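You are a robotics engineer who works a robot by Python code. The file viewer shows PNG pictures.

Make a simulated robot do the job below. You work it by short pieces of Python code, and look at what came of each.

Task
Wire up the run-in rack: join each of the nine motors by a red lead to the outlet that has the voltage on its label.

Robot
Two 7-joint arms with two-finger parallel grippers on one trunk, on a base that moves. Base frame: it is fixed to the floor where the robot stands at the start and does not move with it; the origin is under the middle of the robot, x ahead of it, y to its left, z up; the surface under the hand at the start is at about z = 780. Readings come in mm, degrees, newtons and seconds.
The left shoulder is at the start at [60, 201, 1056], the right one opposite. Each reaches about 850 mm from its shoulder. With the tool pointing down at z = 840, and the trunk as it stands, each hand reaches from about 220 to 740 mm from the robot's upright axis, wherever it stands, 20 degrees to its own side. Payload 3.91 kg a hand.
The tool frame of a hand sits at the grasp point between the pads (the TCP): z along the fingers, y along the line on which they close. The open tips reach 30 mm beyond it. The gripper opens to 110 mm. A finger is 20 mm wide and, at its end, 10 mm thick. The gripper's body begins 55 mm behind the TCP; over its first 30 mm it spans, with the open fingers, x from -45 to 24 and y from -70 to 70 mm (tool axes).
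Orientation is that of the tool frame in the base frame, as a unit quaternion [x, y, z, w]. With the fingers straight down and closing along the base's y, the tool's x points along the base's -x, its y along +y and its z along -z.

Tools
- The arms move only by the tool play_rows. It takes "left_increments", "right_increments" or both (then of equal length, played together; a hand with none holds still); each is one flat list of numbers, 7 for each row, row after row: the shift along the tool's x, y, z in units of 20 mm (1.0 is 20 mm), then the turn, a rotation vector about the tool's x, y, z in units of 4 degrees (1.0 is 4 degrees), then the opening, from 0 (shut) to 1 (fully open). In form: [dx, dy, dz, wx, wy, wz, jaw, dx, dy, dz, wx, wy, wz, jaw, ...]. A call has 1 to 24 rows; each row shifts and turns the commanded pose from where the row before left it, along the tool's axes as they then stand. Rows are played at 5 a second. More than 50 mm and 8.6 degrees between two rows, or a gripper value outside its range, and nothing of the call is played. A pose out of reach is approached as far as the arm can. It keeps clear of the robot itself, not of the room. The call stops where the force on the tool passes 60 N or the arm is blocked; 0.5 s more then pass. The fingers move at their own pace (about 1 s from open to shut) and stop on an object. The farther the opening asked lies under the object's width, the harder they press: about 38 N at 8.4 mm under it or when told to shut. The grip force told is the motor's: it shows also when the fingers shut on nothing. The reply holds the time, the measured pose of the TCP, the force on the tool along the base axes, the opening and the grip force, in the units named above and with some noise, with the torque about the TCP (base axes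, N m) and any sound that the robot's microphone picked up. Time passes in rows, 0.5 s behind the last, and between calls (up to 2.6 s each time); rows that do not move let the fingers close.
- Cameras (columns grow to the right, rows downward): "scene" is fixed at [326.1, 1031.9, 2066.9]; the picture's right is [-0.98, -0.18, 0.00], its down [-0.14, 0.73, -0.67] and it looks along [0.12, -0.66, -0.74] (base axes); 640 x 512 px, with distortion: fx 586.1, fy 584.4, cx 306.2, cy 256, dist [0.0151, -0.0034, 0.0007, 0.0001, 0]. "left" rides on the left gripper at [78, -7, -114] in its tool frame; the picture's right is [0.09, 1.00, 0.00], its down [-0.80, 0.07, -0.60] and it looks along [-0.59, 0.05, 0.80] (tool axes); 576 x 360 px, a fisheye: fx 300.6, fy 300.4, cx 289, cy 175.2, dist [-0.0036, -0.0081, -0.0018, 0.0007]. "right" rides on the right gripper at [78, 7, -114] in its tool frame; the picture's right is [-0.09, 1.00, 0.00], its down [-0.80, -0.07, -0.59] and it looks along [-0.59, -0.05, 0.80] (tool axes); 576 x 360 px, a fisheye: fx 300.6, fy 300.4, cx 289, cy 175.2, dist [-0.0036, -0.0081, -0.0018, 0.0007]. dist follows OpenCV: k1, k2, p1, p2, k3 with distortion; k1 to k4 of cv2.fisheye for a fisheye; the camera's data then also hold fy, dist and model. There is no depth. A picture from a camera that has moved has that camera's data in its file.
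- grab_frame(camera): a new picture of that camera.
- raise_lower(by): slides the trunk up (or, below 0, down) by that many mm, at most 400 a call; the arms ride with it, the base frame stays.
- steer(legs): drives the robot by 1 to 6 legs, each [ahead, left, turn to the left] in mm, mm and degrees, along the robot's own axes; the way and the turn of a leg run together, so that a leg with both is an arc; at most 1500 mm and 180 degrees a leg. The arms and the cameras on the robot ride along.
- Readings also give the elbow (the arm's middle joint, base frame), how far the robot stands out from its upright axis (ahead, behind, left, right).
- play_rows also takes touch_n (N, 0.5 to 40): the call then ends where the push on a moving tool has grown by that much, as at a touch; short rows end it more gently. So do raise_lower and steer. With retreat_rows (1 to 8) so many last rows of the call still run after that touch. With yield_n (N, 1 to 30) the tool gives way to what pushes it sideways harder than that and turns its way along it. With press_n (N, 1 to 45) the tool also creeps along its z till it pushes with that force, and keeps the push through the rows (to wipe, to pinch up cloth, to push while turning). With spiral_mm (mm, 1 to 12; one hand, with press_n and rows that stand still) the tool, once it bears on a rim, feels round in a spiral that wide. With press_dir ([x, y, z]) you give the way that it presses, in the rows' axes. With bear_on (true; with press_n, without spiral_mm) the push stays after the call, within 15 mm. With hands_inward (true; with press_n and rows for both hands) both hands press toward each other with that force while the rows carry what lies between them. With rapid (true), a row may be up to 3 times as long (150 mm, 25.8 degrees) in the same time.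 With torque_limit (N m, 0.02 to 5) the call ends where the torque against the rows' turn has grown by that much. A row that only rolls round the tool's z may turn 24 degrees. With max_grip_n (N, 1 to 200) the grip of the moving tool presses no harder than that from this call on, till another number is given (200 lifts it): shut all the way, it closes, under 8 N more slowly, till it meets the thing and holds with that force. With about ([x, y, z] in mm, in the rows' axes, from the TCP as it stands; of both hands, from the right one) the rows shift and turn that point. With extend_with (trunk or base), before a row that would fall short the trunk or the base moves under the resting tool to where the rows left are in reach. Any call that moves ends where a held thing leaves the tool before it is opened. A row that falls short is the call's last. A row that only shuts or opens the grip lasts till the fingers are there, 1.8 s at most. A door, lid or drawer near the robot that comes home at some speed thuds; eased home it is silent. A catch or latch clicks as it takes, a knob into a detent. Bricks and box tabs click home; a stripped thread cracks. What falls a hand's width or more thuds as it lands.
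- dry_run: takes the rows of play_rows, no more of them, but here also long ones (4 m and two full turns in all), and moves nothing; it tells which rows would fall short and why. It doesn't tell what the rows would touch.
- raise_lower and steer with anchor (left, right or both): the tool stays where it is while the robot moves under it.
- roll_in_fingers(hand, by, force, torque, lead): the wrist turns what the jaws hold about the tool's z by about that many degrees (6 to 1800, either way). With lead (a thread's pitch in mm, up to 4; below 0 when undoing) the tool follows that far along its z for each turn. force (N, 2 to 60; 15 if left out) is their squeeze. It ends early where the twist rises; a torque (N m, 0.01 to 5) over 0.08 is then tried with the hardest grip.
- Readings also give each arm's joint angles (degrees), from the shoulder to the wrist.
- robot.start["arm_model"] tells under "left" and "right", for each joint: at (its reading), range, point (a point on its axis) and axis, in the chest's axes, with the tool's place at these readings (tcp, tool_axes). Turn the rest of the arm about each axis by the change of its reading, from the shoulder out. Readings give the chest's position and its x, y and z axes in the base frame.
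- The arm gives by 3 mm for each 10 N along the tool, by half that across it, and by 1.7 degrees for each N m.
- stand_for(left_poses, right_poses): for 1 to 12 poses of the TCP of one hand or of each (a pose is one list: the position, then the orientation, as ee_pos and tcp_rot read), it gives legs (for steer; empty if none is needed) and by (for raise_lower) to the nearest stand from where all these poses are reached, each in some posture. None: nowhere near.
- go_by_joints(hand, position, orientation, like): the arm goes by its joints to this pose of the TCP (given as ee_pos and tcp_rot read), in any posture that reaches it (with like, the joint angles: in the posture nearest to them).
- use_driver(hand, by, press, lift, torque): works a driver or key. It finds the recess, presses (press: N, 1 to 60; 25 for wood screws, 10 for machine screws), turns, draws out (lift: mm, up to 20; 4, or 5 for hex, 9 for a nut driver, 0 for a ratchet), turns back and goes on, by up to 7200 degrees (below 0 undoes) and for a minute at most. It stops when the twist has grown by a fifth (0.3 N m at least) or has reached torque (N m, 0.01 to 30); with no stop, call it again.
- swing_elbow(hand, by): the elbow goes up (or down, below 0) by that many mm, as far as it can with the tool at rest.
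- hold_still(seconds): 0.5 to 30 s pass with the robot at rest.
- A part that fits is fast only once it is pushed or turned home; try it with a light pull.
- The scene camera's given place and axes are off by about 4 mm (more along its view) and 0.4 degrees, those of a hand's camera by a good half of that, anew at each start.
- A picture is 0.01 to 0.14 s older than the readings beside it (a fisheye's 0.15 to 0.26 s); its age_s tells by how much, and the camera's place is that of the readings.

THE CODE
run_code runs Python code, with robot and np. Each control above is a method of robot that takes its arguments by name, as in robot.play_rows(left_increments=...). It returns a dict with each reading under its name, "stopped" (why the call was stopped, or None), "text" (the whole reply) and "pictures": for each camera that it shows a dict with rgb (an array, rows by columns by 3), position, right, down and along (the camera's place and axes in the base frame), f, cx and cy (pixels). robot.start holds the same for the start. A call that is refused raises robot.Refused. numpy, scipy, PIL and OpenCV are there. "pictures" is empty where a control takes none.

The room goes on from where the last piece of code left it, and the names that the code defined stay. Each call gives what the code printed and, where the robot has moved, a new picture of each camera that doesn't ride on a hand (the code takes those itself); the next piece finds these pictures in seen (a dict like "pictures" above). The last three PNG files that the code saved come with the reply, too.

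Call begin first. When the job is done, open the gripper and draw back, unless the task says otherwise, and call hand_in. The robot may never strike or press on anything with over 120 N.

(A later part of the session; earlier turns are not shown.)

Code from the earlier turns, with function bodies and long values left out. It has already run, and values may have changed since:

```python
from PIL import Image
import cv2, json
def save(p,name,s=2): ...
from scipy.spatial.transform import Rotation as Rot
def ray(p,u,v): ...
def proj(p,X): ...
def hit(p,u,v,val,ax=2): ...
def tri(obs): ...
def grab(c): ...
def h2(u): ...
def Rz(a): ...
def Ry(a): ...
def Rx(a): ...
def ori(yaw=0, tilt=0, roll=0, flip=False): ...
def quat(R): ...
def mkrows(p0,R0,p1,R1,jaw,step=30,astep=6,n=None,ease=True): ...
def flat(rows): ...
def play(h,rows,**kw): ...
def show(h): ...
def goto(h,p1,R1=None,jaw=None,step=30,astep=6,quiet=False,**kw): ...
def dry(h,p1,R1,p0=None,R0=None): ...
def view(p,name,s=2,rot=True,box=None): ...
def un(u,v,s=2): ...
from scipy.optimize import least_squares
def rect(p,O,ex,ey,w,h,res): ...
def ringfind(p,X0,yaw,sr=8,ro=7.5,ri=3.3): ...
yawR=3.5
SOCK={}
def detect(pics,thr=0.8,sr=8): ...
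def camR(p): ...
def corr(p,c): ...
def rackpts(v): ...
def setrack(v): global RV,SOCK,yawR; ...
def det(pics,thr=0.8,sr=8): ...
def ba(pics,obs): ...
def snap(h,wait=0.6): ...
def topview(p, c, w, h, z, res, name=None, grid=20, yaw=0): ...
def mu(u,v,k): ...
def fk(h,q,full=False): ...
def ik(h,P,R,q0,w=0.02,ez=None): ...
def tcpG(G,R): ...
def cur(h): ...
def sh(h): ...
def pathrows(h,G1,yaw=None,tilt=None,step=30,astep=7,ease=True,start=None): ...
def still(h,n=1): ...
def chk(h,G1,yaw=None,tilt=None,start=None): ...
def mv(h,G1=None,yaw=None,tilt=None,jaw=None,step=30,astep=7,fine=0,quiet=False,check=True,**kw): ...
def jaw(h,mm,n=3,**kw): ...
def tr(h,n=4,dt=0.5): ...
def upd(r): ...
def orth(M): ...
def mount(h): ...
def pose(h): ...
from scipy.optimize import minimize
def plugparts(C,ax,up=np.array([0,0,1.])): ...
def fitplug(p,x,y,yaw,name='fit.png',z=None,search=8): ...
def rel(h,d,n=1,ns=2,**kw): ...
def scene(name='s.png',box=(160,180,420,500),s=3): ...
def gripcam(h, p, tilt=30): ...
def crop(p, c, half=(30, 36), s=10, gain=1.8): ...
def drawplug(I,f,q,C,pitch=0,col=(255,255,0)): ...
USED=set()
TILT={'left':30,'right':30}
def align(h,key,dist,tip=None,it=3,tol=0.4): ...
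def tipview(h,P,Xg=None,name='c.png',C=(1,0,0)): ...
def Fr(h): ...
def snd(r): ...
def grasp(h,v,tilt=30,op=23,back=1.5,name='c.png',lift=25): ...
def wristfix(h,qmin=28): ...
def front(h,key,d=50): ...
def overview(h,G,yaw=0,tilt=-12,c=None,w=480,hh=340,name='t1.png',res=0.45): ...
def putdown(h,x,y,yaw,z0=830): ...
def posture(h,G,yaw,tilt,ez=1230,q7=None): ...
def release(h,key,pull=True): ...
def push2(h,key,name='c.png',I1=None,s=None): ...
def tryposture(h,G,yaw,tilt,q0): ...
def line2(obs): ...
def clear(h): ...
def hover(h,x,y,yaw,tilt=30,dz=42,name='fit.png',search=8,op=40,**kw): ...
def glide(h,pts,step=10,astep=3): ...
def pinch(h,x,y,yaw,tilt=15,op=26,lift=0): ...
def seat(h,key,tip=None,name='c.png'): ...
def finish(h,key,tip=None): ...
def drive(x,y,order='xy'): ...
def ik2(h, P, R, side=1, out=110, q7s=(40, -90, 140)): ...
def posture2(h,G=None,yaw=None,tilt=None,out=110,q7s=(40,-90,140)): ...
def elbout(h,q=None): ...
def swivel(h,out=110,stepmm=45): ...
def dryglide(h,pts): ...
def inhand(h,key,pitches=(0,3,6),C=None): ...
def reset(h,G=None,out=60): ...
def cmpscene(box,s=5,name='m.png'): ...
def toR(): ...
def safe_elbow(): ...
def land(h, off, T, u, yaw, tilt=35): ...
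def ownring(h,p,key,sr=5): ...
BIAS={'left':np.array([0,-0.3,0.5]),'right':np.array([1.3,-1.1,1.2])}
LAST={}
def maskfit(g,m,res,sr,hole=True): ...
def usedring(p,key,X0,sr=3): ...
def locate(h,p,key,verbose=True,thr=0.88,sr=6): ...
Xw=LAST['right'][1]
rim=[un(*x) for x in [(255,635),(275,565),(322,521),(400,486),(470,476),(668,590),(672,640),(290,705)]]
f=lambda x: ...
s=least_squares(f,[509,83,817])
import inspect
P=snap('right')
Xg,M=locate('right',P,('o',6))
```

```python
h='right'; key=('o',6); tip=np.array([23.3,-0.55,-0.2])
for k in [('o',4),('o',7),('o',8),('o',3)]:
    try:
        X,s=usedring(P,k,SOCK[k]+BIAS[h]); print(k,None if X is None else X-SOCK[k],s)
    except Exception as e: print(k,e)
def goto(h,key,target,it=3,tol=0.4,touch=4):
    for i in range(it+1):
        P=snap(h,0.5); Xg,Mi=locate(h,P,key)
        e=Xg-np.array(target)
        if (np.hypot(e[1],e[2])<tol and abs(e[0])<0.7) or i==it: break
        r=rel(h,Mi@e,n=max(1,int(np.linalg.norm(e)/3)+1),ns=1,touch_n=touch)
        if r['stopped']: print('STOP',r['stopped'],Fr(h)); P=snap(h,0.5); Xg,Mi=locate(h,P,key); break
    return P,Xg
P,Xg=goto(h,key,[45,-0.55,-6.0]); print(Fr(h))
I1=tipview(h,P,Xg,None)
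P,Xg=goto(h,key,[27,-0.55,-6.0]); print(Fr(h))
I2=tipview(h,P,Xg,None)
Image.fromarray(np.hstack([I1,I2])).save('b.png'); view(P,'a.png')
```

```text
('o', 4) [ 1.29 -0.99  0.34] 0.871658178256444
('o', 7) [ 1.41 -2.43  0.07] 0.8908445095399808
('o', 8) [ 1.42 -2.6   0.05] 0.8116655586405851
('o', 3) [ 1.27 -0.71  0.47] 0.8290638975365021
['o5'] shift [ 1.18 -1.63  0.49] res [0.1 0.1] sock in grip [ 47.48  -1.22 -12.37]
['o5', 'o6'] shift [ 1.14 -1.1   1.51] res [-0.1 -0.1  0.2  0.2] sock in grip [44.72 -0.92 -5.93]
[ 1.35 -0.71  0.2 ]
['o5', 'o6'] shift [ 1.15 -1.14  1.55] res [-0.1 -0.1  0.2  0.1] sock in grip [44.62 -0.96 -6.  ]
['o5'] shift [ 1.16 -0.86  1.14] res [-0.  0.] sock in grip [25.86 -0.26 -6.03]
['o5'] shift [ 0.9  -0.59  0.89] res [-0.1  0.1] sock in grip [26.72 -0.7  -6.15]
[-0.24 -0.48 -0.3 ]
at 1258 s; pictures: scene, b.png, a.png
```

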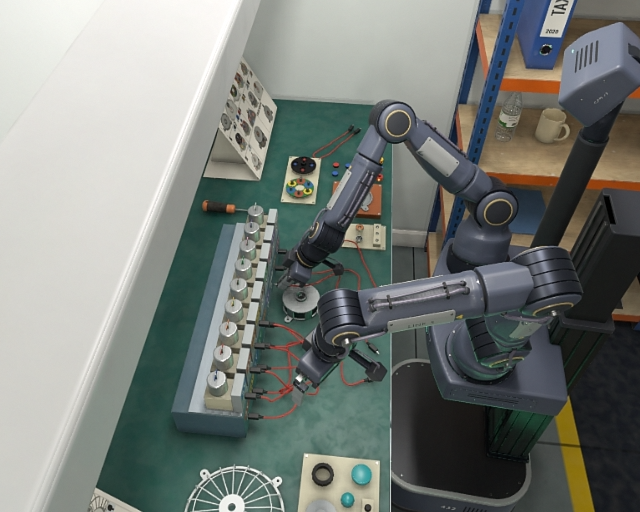

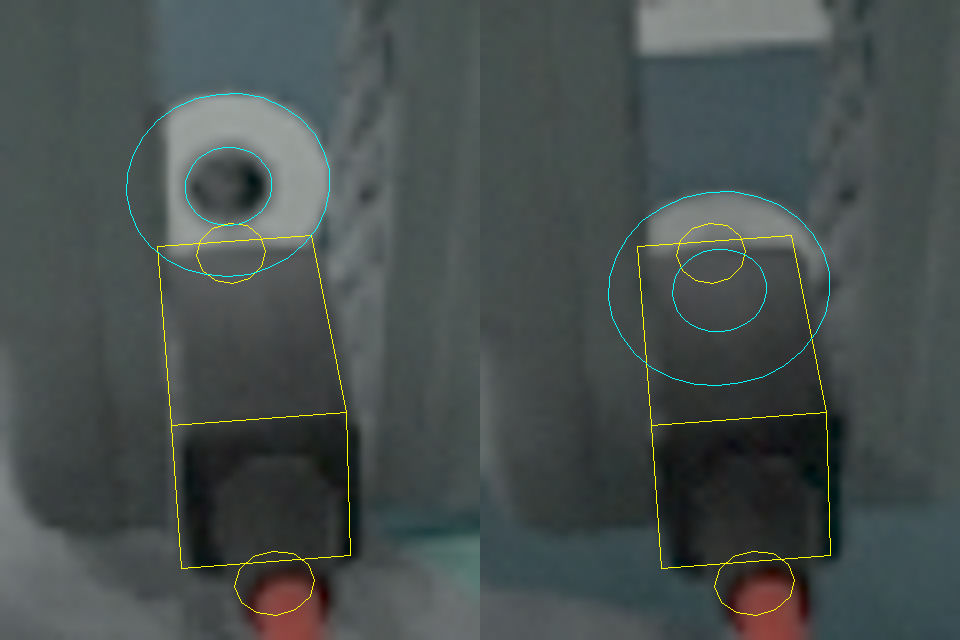

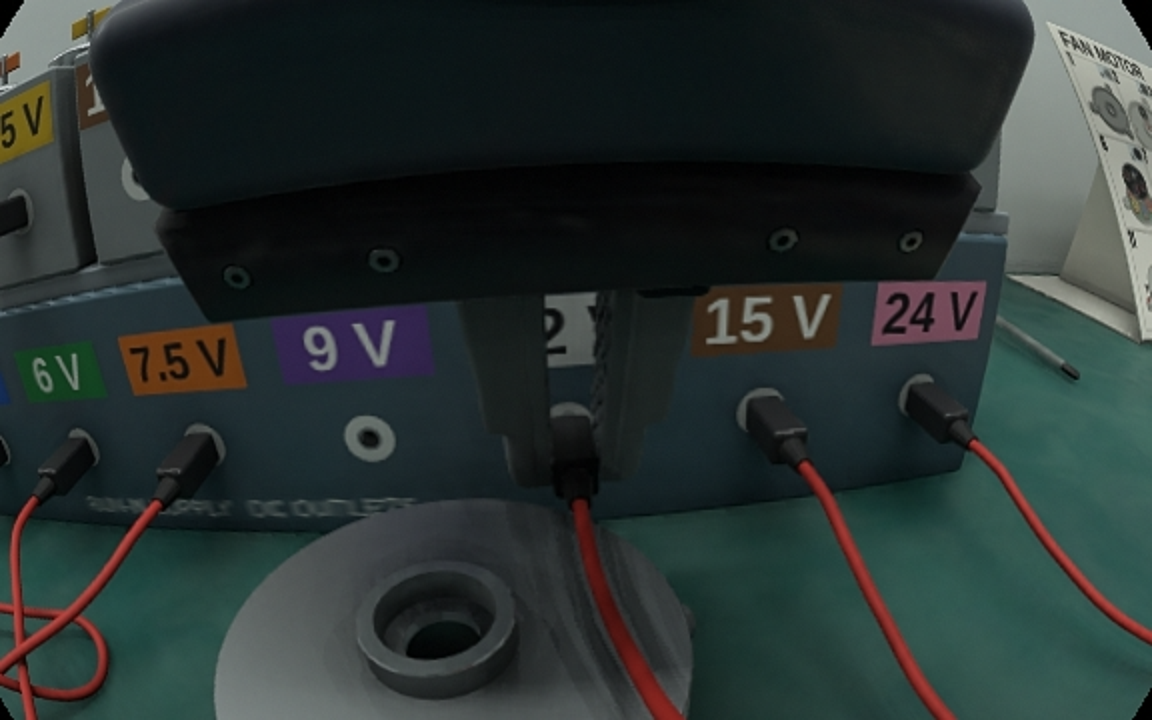

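```python
src=inspect.getsource(locate).replace("if s>0.93: obs.append((k,proj(p,X),0.35))","if s>0.82: obs.append((k,proj(p,X),0.4))")
import linecache
def defsrc(src,name):
    fn='<%s_%d>'%(name,len(linecache.cache)); linecache.cache[fn]=(len(src),None,src.splitlines(True),fn); exec(compile(src,fn,'exec'),globals())
defsrc(src,'locate')
P=snap(h); Xg,Mi=locate(h,P,key)
P,Xg=goto(h,key,[25.5,-0.55,-4.0],it=1); print(Fr(h))
P,Xg=goto(h,key,[25.2,-0.55,-0.4],it=2,touch=3); print(Fr(h))
I2=tipview(h,P,Xg,'b.png'); view(P,'a.png')
```

```text
['o3', 'o4', 'o5', 'o7'] shift [ 0.65 -0.67  0.9 ] res [-0.  -0.1 -0.2  0.3  0.  -0.2 -0.   0.4] sock in grip [26.48 -0.78 -6.11]
['o3', 'o4', 'o5', 'o7'] shift [ 0.66 -0.67  0.9 ] res [-0.1 -0.1 -0.1  0.3 -0.  -0.2  0.   0.3] sock in grip [26.48 -0.79 -6.11]
['o3', 'o4', 'o5', 'o7'] shift [ 0.38 -1.57  1.25] res [-0.1  0.  -0.3  0.3  0.1 -0.2  0.1  0.2] sock in grip [25.45 -1.37 -3.22]
[ 0.12  0.29 -0.4 ]
['o3', 'o4', 'o5', 'o7'] shift [ 0.39 -1.56  1.18] res [-0.2  0.1 -0.2  0.3  0.1 -0.2  0.1  0.3] sock in grip [25.45 -1.35 -3.3 ]
STOPPED: stopped in row 3 (right hand): the force on the tool changed by as much as was asked; the commanded pose now l
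STOP stopped in row 3 (right hand): the force on the tool changed by as much as was asked; the commanded pose now lies on the row's line, as far along as the tool got [ 0.47 -0.44 -0.6 ]
['o4', 'o5', 'o7'] shift [ 0.53 -1.61  0.86] res [-0.3  0.3  0.1 -0.2  0.1  0.4] sock in grip [25.59 -1.46 -2.11]
[ 0.39 -0.13 -0.6 ]
at 1263 s; pictures: scene, b.png, a.png
```

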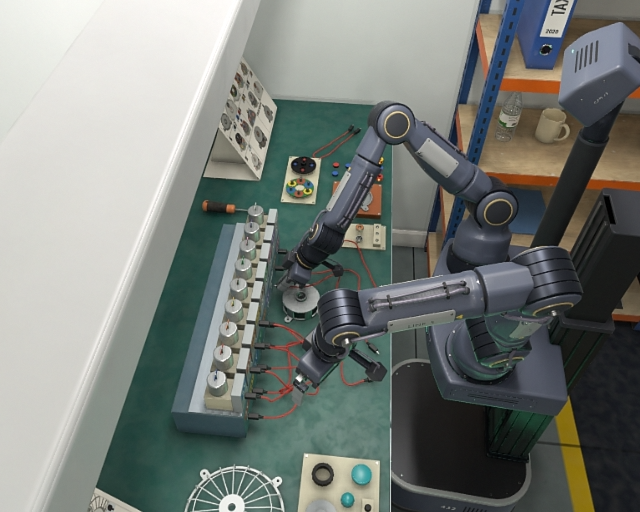

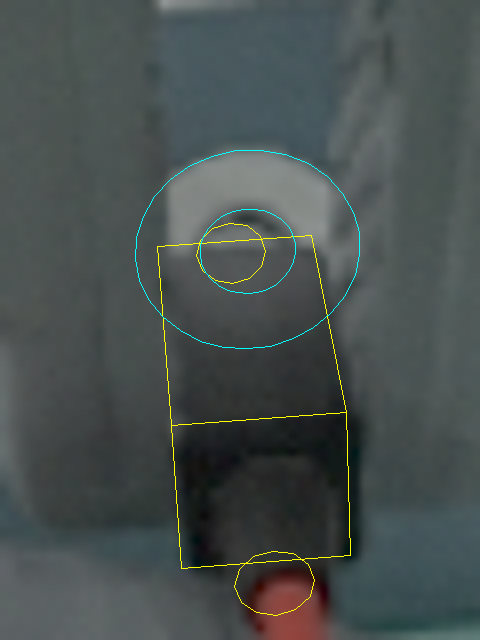

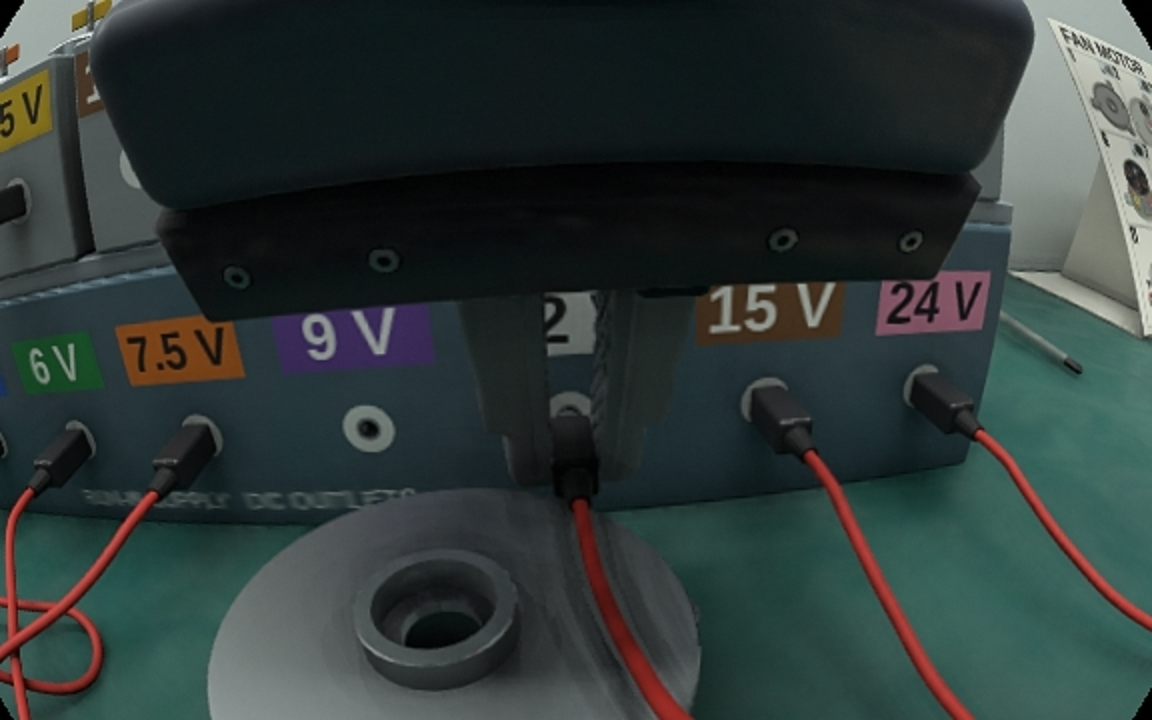

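```python
P=snap(h); Xg,Mi=locate(h,P,key)
for i in range(3):
    e=Xg-[24.8,-0.55,-0.4]
    if np.linalg.norm(e)<0.5: break
    r=rel(h,Mi@e,n=2,ns=3); print(Fr(h),snd(r))
    P=snap(h,0.5); Xg,Mi=locate(h,P,key)
    if np.linalg.norm(Fr(h))>3: break
I2=tipview(h,P,Xg,'b.png'); view(P,'a.png')
```

```text
['o3', 'o4', 'o5', 'o7'] shift [ 0.5  -1.63  0.95] res [-0.   0.  -0.3  0.2  0.1 -0.2  0.1  0.3] sock in grip [25.54 -1.46 -2.13]
[-0.37  0.43  4.7 ] []
['o4', 'o5', 'o7'] shift [ 0.14 -2.63  0.39] res [-0.3  0.1  0.1 -0.1  0.2  0.4] sock in grip [24.55 -0.77 -1.75]
at 1265 s; pictures: scene, b.png, a.png
```

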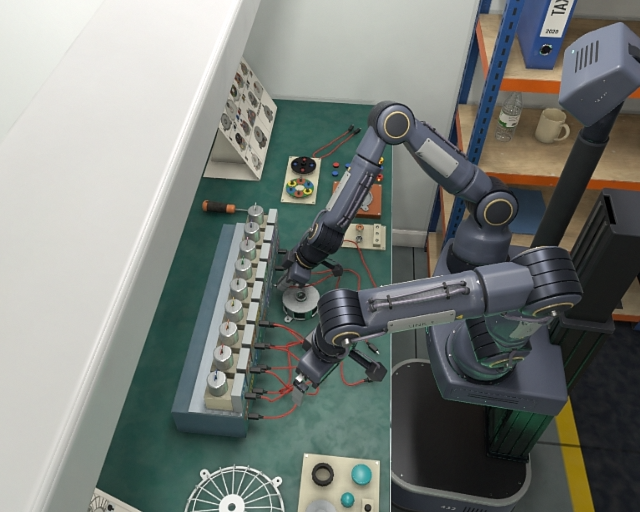

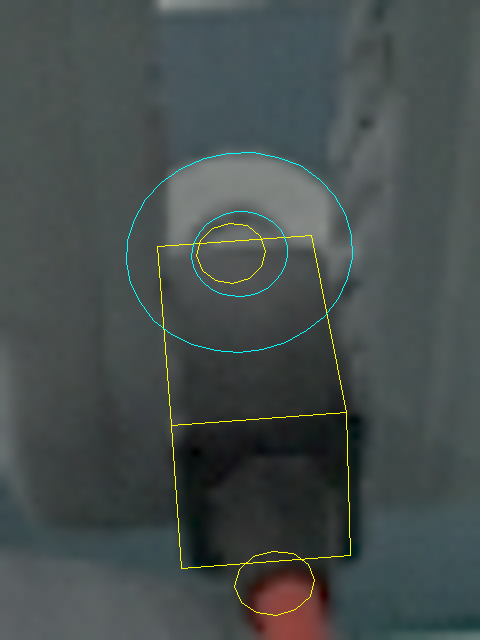

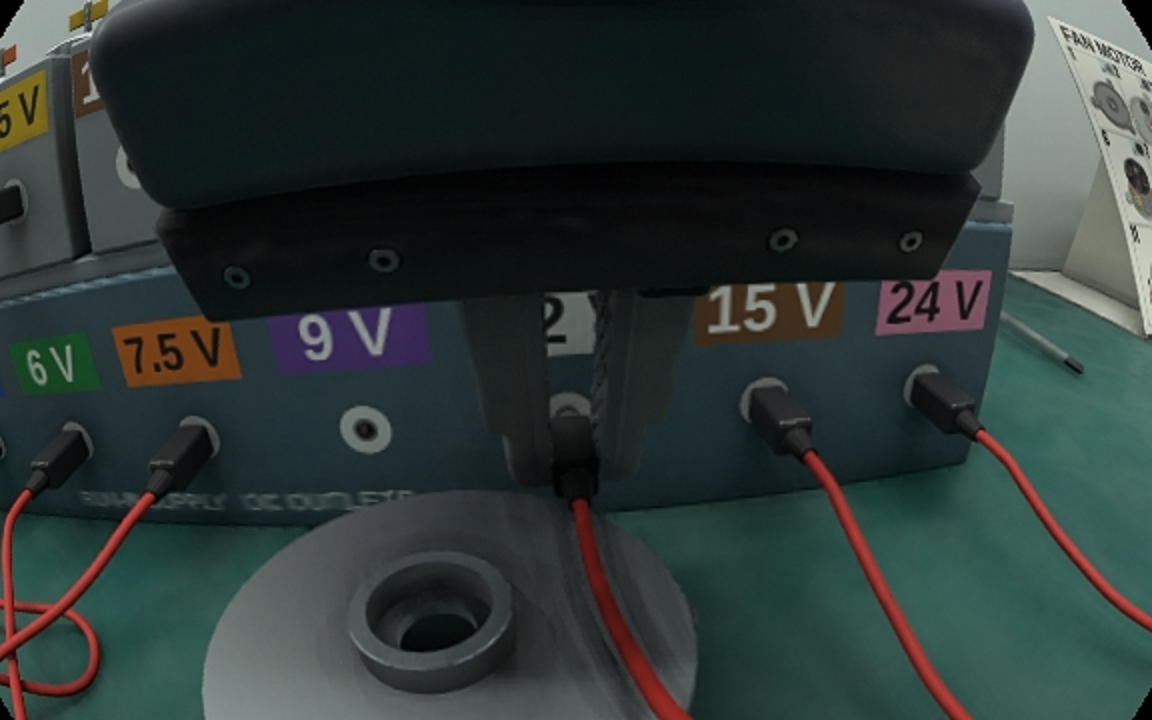

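```python
def pivot(h,dt,pt=23.3,dz=0,n=3):
    # change tilt by dt about the pin tip
    G,y,t=cur(h)
    ax0=Rz(y)@np.array([np.cos(np.radians(t-TILT[h])),0,np.sin(np.radians(t-TILT[h]))])
    ax1=Rz(y)@np.array([np.cos(np.radians(t+dt-TILT[h])),0,np.sin(np.radians(t+dt-TILT[h]))])
    return mv(h,G+pt*(ax0-ax1)+[0,0,dz],y,t+dt,step=2,astep=1.5,quiet=True,check=False)
rel(h,[0,0,1.0],n=1,ns=1)
pivot(h,-4.5); print(cur(h),Fr(h))
P=snap(h); Xg,Mi=locate(h,P,key)
for i in range(3):
    e=Xg-[24.8,-0.55,-0.2]
    if np.linalg.norm(e)<0.5: break
    r=rel(h,Mi@e,n=2,ns=3); print(Fr(h),snd(r))
    P=snap(h,0.5); Xg,Mi=locate(h,P,key)
    if np.linalg.norm(Fr(h))>3: break
I2=tipview(h,P,Xg,'b.png'); view(P,'a.png')
```

```text
(array([569.83,  55.81, 822.83]), np.float64(4.562896792696677), np.float64(25.65636999656654)) [-0.88  0.27  0.3 ]
['o4', 'o5', 'o7'] shift [-0.58 -1.52  0.61] res [-0.5  0.1  0.2  0.   0.1  0.1] sock in grip [24.85 -0.03 -1.54]
[-0.08  0.31  0.2 ] []
['o3', 'o4', 'o5', 'o7'] shift [ 1.47 -1.22  2.54] res [ 0.2  0.3 -0.5  0.3  0.1 -0.5  0.1  0.2] sock in grip [24.49 -0.43  0.45]
[0.4  1.27 0.1 ] []
['o4', 'o5', 'o7'] shift [ 1.34 -1.11  1.68] res [-0.3  0.5  0.1 -0.3 -0.   0.2] sock in grip [24.61  0.11 -0.78]
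[ 0.3  -0.02 -1.  ] []
['o3', 'o4', 'o5', 'o7'] shift [ 0.3  -1.19  1.31] res [-0.1 -0.  -0.3  0.3  0.1 -0.2  0.1  0.2] sock in grip [25.76 -0.81 -0.24]
at 1272 s; pictures: scene, b.png, a.png
```

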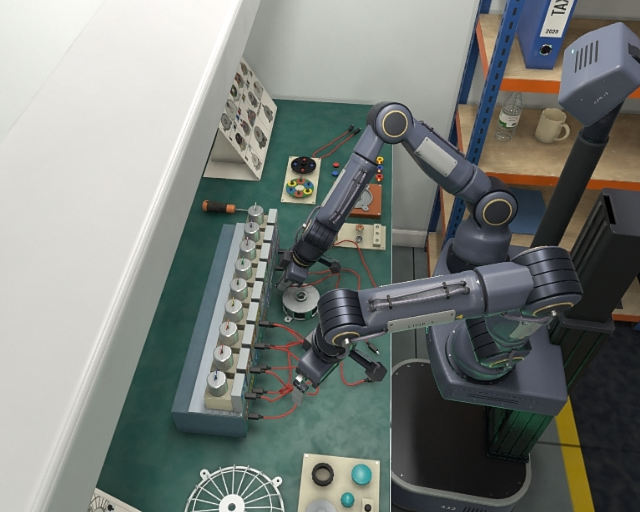

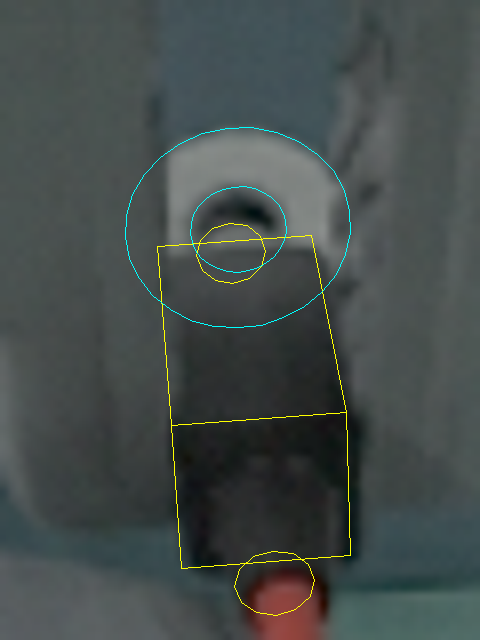

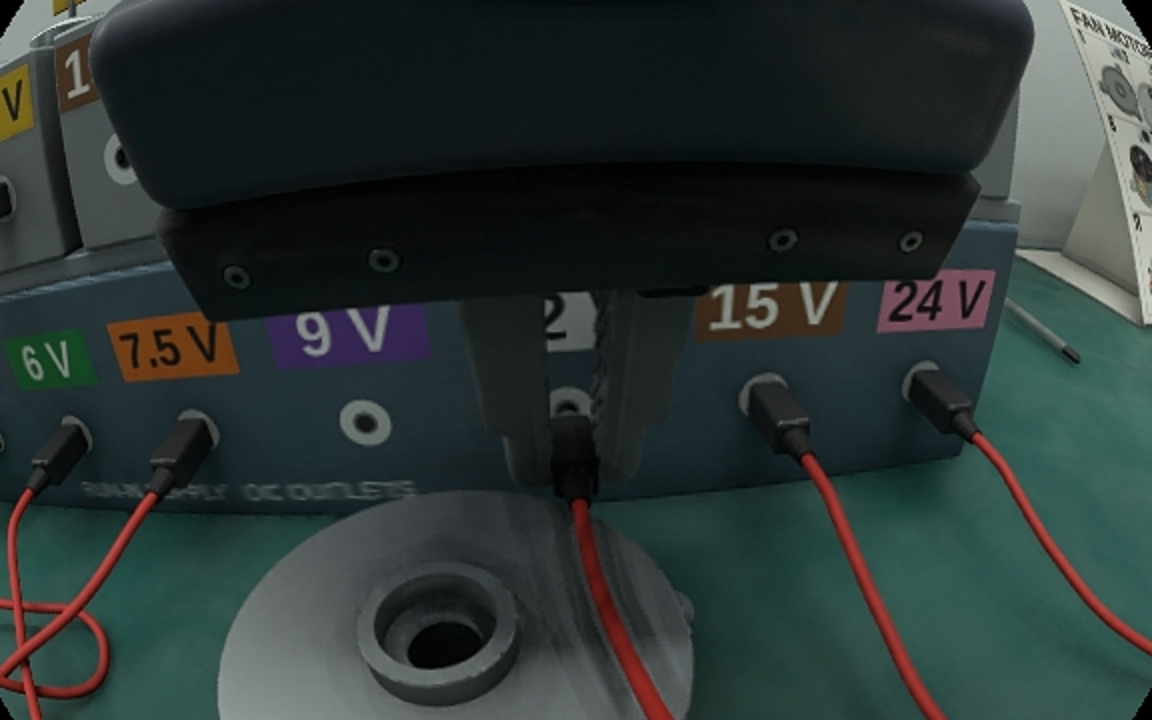

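```python
n=Rz(yawR)[:,0]; s=[]
r=rel(h,n*6.0,n=5,ns=1,touch_n=7); s+=snd(r)
P=snap(h,0.5); X1,Mi=locate(h,P,key); print(Fr(h),s)
I1=tipview(h,P,X1,'b.png')
if X1[0]<21.5:
    pivot(h,3.5,pt=X1[0]); P=snap(h,0.5); X1,Mi=locate(h,P,key); print(Fr(h),cur(h))
```

```text
['o3', 'o4', 'o5', 'o7'] shift [-0.49 -1.04  1.11] res [-0.1 -0.1 -0.3  0.2  0.1 -0.1  0.1  0.2] sock in grip [20.58 -0.77  0.27]
[-2.37 -0.81 -2.9 ] []
['o3', 'o4', 'o5', 'o7'] shift [ 1.38 -0.92  2.59] res [ 0.1  0.1 -0.3  0.4  0.  -0.5  0.1  0.3] sock in grip [19.44 -0.88  0.41]
[-1.44 -1.69 -4.3 ] (array([576.98,  57.68, 821.54]), np.float64(4.406552692370042), np.float64(28.88821128832465))
at 1276 s; pictures: scene, b.png
```

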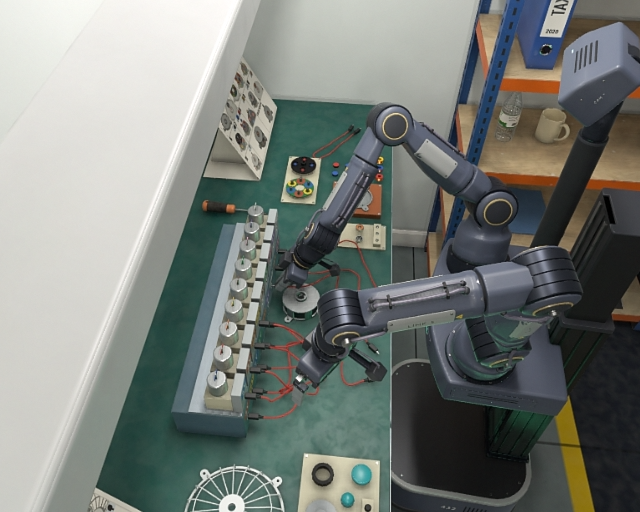

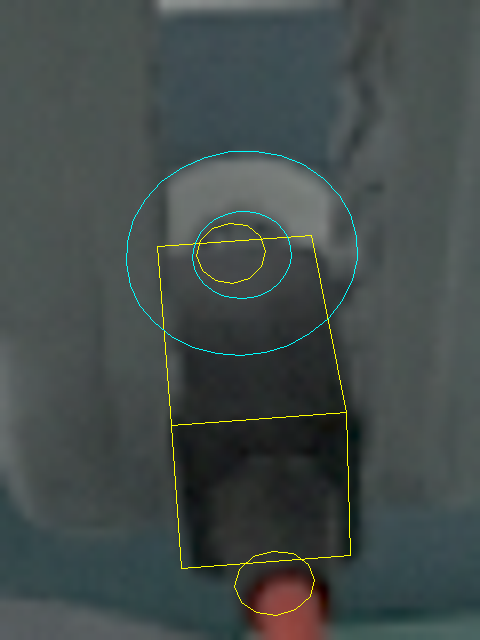

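```python
rel(h,[0,-0.3,-0.8],n=1,ns=2); print(Fr(h))
X,s=push2(h,key,'b.png')
if any('snap' in x for x in s):
    release(h,key)
P=snap(h); view(P,'a.png')
```

```text
[-0.63 -1.65 -0.8 ]
STOPPED: stopped in row 11 (right hand): the force on the tool changed by as much as was asked; the commanded pose now 
in2 [12.02 -0.8   0.28] [-2.87 -1.98 -2.2 ] ['heard: snap']
pull [11.97 -0.77  0.39] [ 4.82 -1.19 -2.8 ] []
[] []
at 1285 s; pictures: scene, b.png, a.png
```

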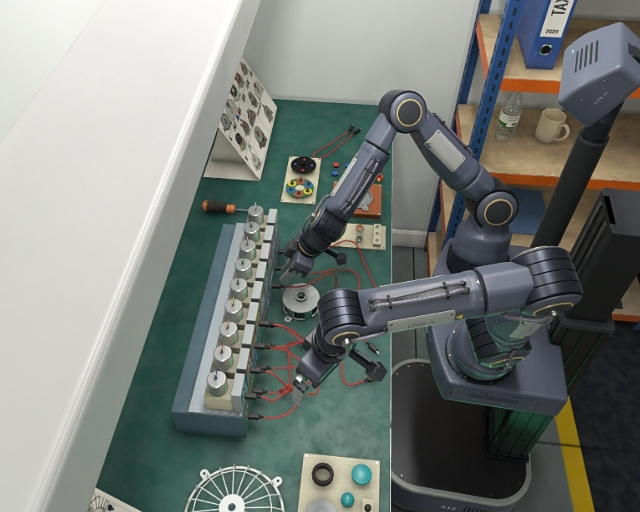

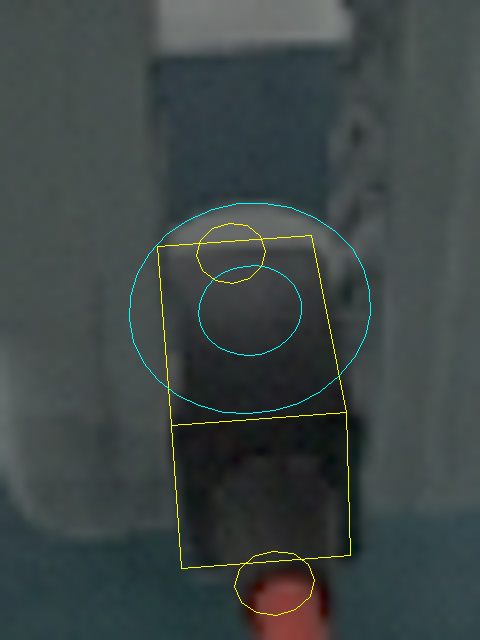

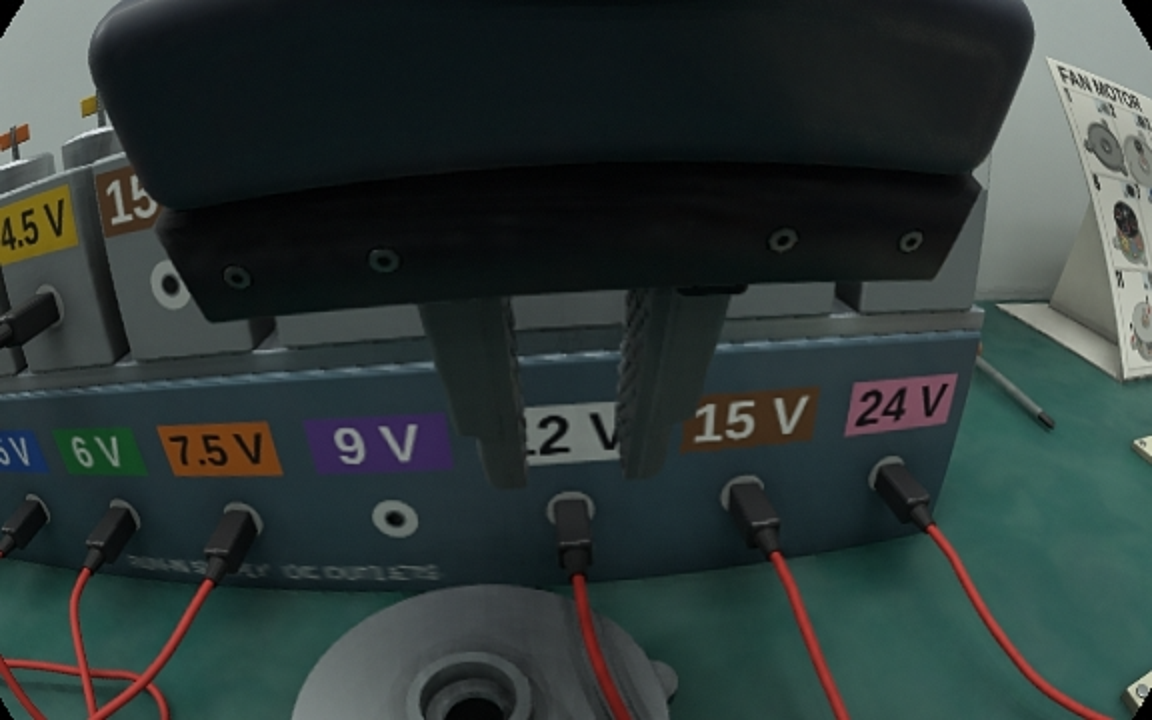

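```python
mv('right',[470,60,980],0,20,quiet=True)
overview('right',[385,80,1060],0,-14,c=[430,80],w=560)
```

```text
right G [ 384.17   79.   1058.95] yaw 0.4 tilt -14.0 F [0.5, -0.3, 0.5] op 110.2 gf 0.1 q [-12  36  35  83 -23  91  53] elb [ 260 -174 1325]
at 1290 s; pictures: scene, t1.png
```

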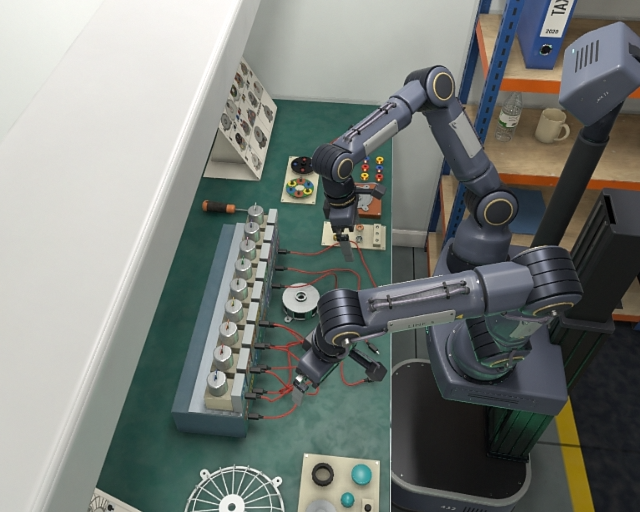

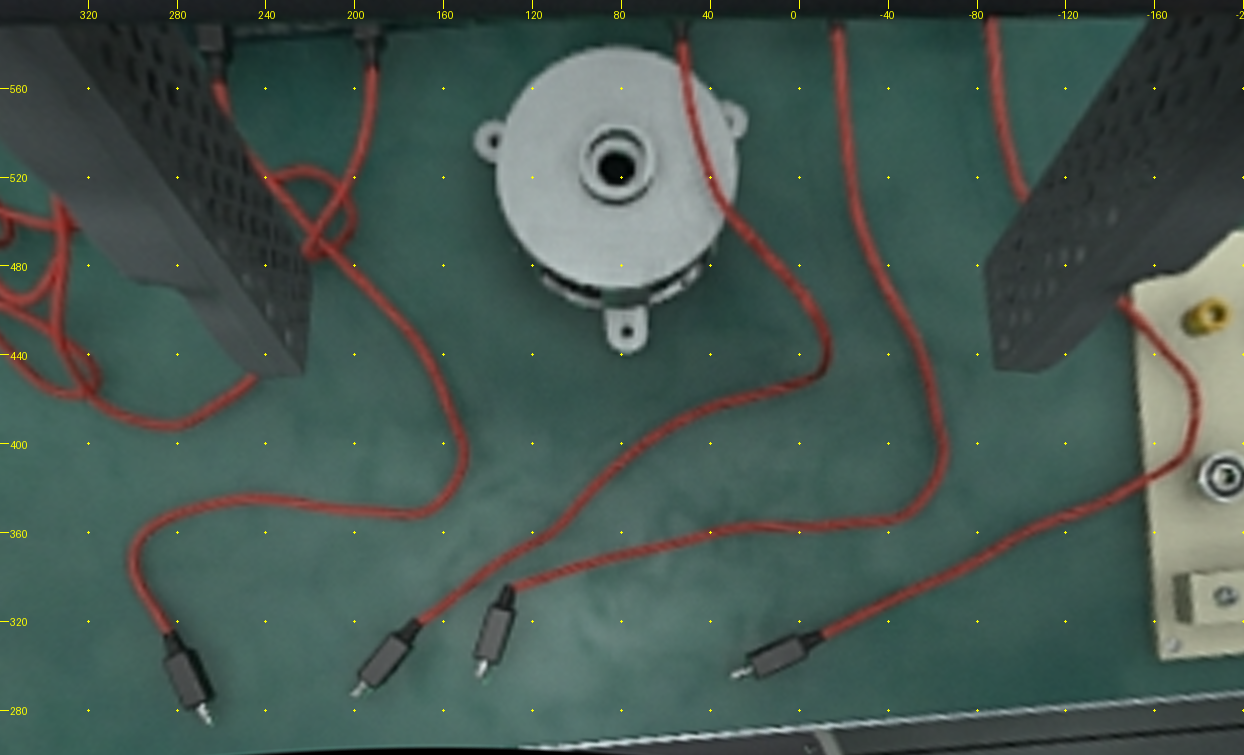

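```python
h='right'
print(chk(h,[302,187,900],139,30))
mv(h,[340,170,960],70,15,jaw=40,quiet=True)
mv(h,[302,187,900],139,30,jaw=40)
v,P,im=hover(h,302,187,139); print(v); view(P,'a.png')
```

```text
every row is in reach
right G [303.24 188.91 899.49] yaw 139.2 tilt 30.0 F [-0.2, -0.1, 0.4] op 40.4 gf 0.0 q [  8  70  64 104 -49  64 -60] elb [ 371 -199 1154]
right G [296.12 190.4  828.42] yaw 139.1 tilt 30.1 F [-1.4, -0.3, -0.8] op 40.4 gf 0.0 q [  8  76  56 105 -57  56 -60] elb [ 386 -189 1117]
plug [301.44 188.9  139.93] score 371
[301.44 188.9  139.93]
at 1297 s; pictures: scene, fit.png, a.png
```

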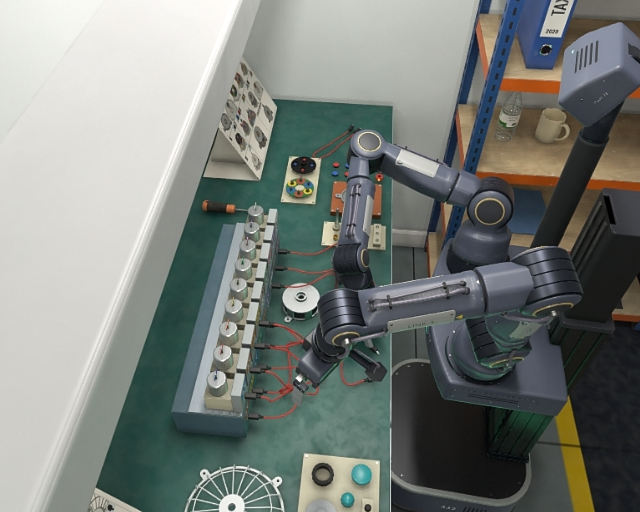

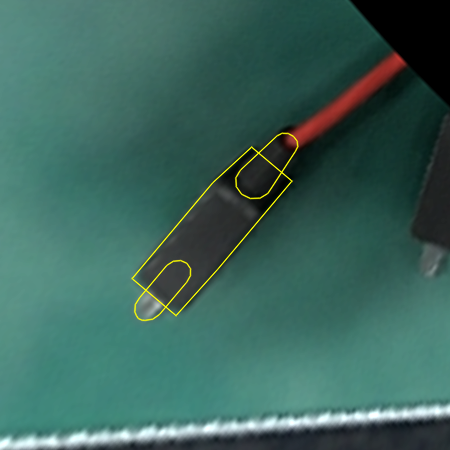

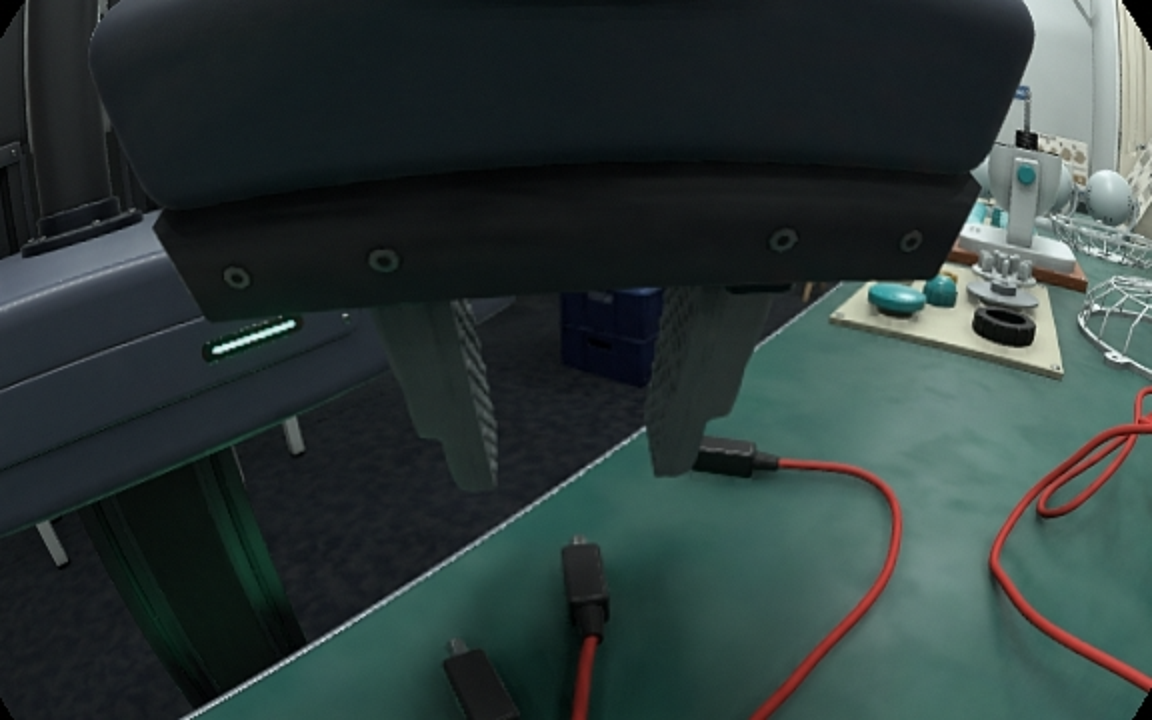

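```python
P=grasp(h,v,back=1.5)
glide(h,[([320,170,900],135,30),([350,90,950],80,30),([400,0,960],25,30),([470,-60,940],yawR,30)],step=12,astep=5)
front(h,('m',8)); sh(h)
P=inhand(h,('m',8),pitches=(-3,0,3)); view(P,'a.png')
```

```text
STOPPED: stopped in row 7 (right hand): the force on the tool changed by as much as was asked; the commanded pose now l
touch z 786.2 opening 10.8
right G [470.57 -58.3  942.13] yaw 5.0 tilt 29.8 F [-0.3, 0.1, -0.1] op 10.9 gf 38.1 q [  8  22  27 123 -76  33  70] elb [ 187 -240 1342]
right G [556.26 -71.49 913.33] yaw 4.5 tilt 30.1 F [0.3, 0.1, -1.1] op 10.9 gf 38.1 q [ 10  34  23 108 -77  32  62] elb [ 247 -247 1306]
right G [556.26 -71.49 913.33] yaw 4.5 tilt 30.1 F [0.3, 0.1, -1.1] op 10.9 gf 38.1 q [ 10  34  23 108 -77  32  62] elb [ 247 -247 1306]
['o5', 'm5', 'm6', 'o7', 'm7', 'o8', 'm8'] shift [ 0.91 -0.14  1.13] res [ 0.1 -0.  -0.1 -0.   0.  -0.  -0.2  0.3  0.1 -0.1  0.1  0.  -0.2 -0. ] sock in grip [49.64 -0.94  1.59]
at 1318 s; pictures: scene, c.png, a.png
```

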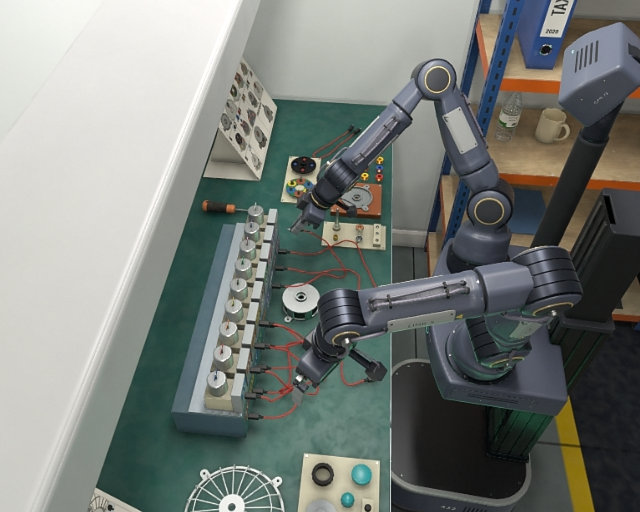

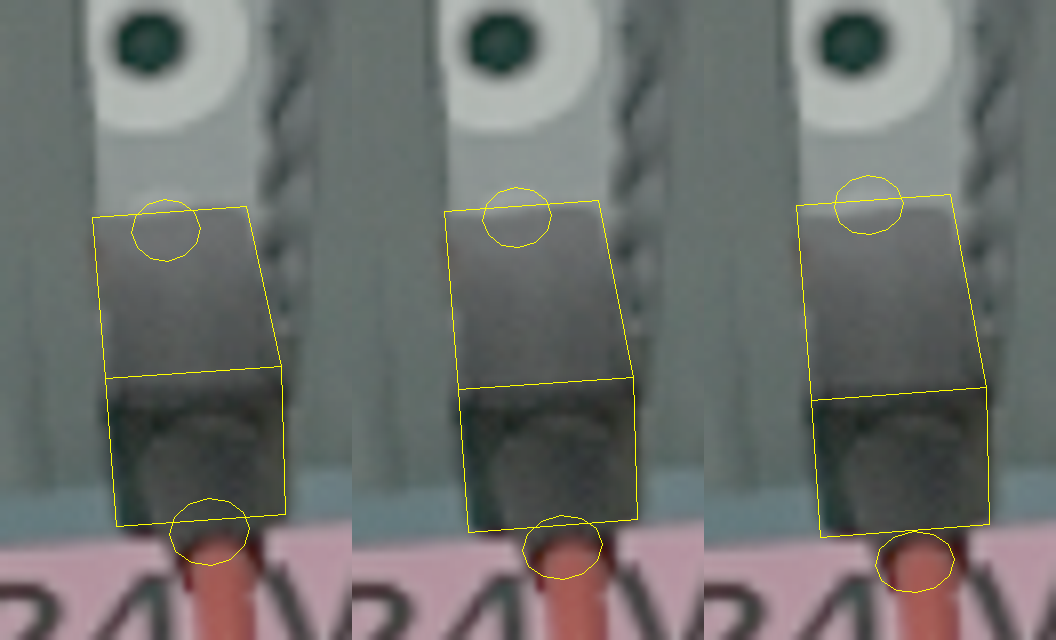

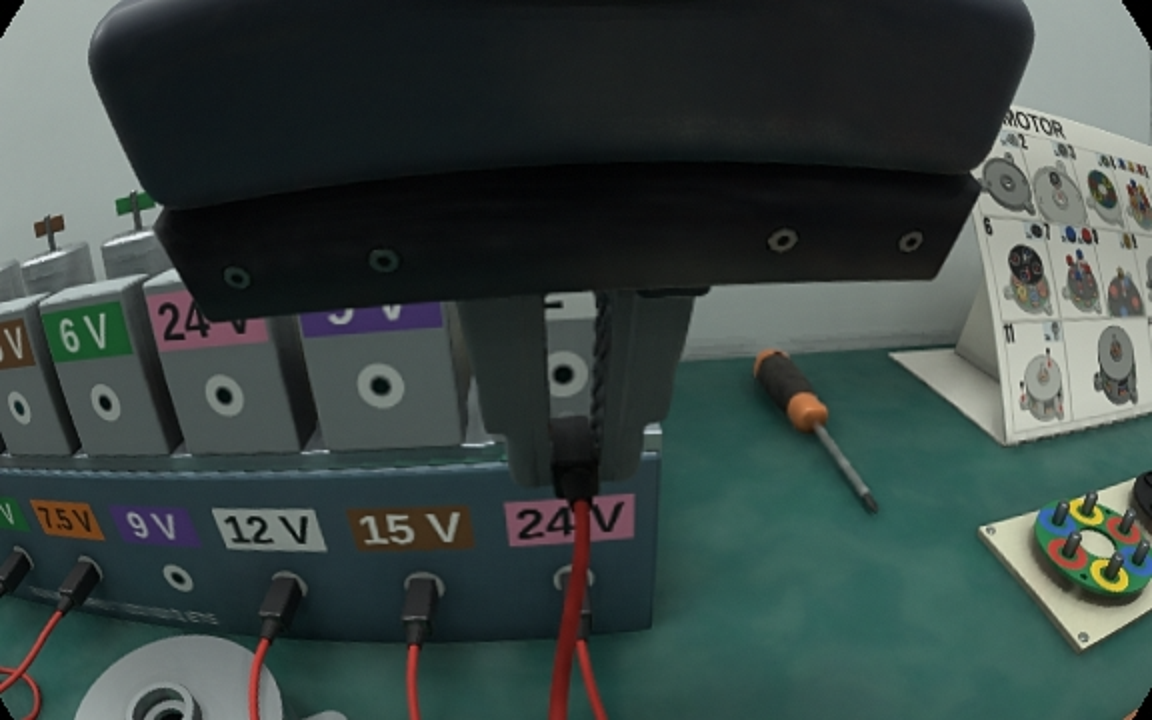

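```python
finish(h,('m',8),np.array([23.3,-0.55,-0.2]))
mv('right',[470,-20,1020],0,20,quiet=True)
overview('right',[385,40,1080],0,-14,c=[430,40],w=560)
```

```text
['o5', 'm5', 'm6', 'o7', 'm7'] shift [ 1.68 -1.56  0.99] res [-0.   0.1 -0.   0.1  0.2  0.  -0.8  0.1  0.2 -0.1] sock in grip [26.68 -0.79  0.06]
STOPPED: stopped in row 9 (right hand): the force on the tool changed by as much as was asked; the commanded pose now l
in1 [17.45 -0.34 -0.04] [-0.53 -0.36  1.3 ] []
STOPPED: stopped in row 10 (right hand): the force on the tool changed by as much as was asked; the commanded pose now 
in2 [12.71 -0.28 -0.18] [-3.03  1.04  2.4 ] ['heard: snap']
pull [12.31 -0.44  0.05] [3.17 1.95 1.5 ] []
[] []
right G [ 387.55   37.77 1079.87] yaw -0.1 tilt -13.9 F [-0.2, -0.3, -0.5] op 109.9 gf 0.0 q [ -4  33  41  84 -25  96  51] elb [ 244 -205 1326]
at 1337 s; pictures: scene, c.png, t1.png
```

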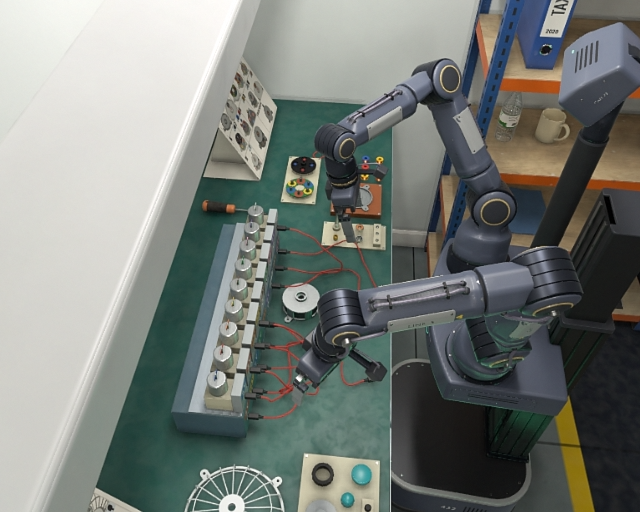

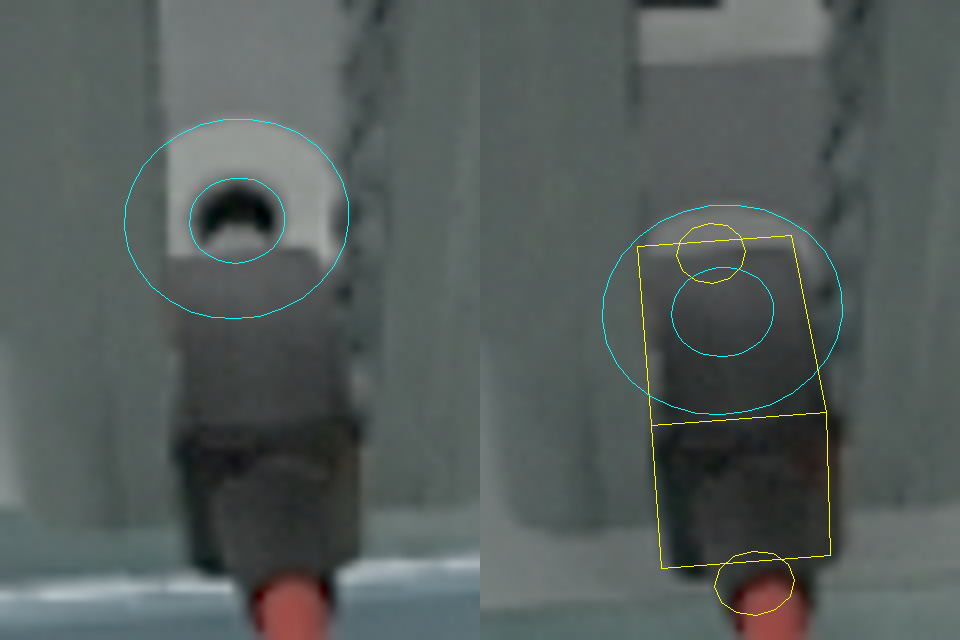

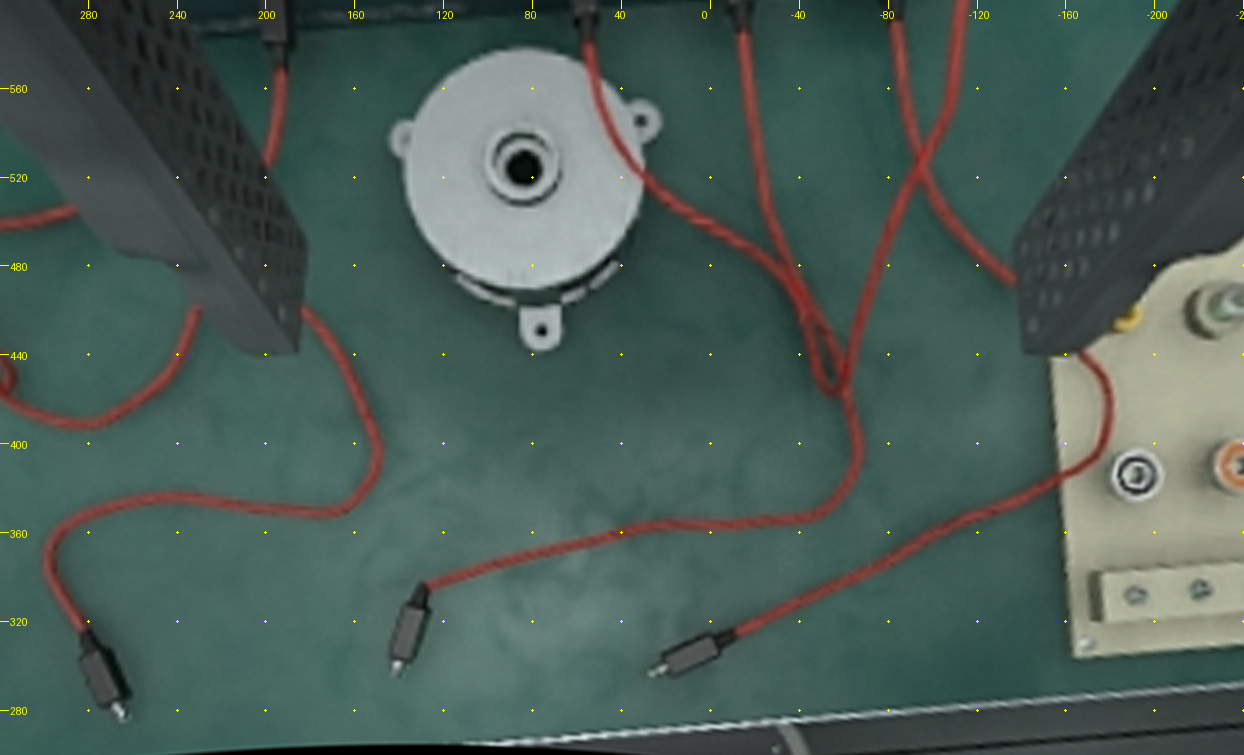

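```python
mv('right',[500,-120,1140],0,10); swivel('right',0); toR()
mv('right',[520,-600,1000],-90,15,jaw=40); safe_elbow()
P=snap('right'); view(P,'a.png'); topview(P,[510,-660],340,300,785,0.35,'t1.png',20)
```

```text
right G [ 500.86 -119.9  1138.94] yaw 0.1 tilt 9.8 F [0.0, 0.5, -1.0] op 109.9 gf 0.1 q [ 13  20  39  77 -35  86  25] elb [ 175 -249 1345]
out 9
right G [ 501.6  -120.76 1139.45] yaw 0.3 tilt 9.5 F [-0.3, -0.5, 0.2] op 109.9 gf 0.1 q [-49  24 -51  77  -2  79   1] elb [ 149 -128 1383]
base [62.9, -235.5, 0.4] [548.0, 287.0, 388.0, 304.0] []
right G [ 518.36 -598.53  999.35] yaw -90.0 tilt 14.7 F [-0.1, -0.2, -0.6] op 39.6 gf 0.0 q [-44  37 -75  95   4  58  66] elb [ 276 -393 1355]
at 1355 s; pictures: scene, a.png, t1.png
```

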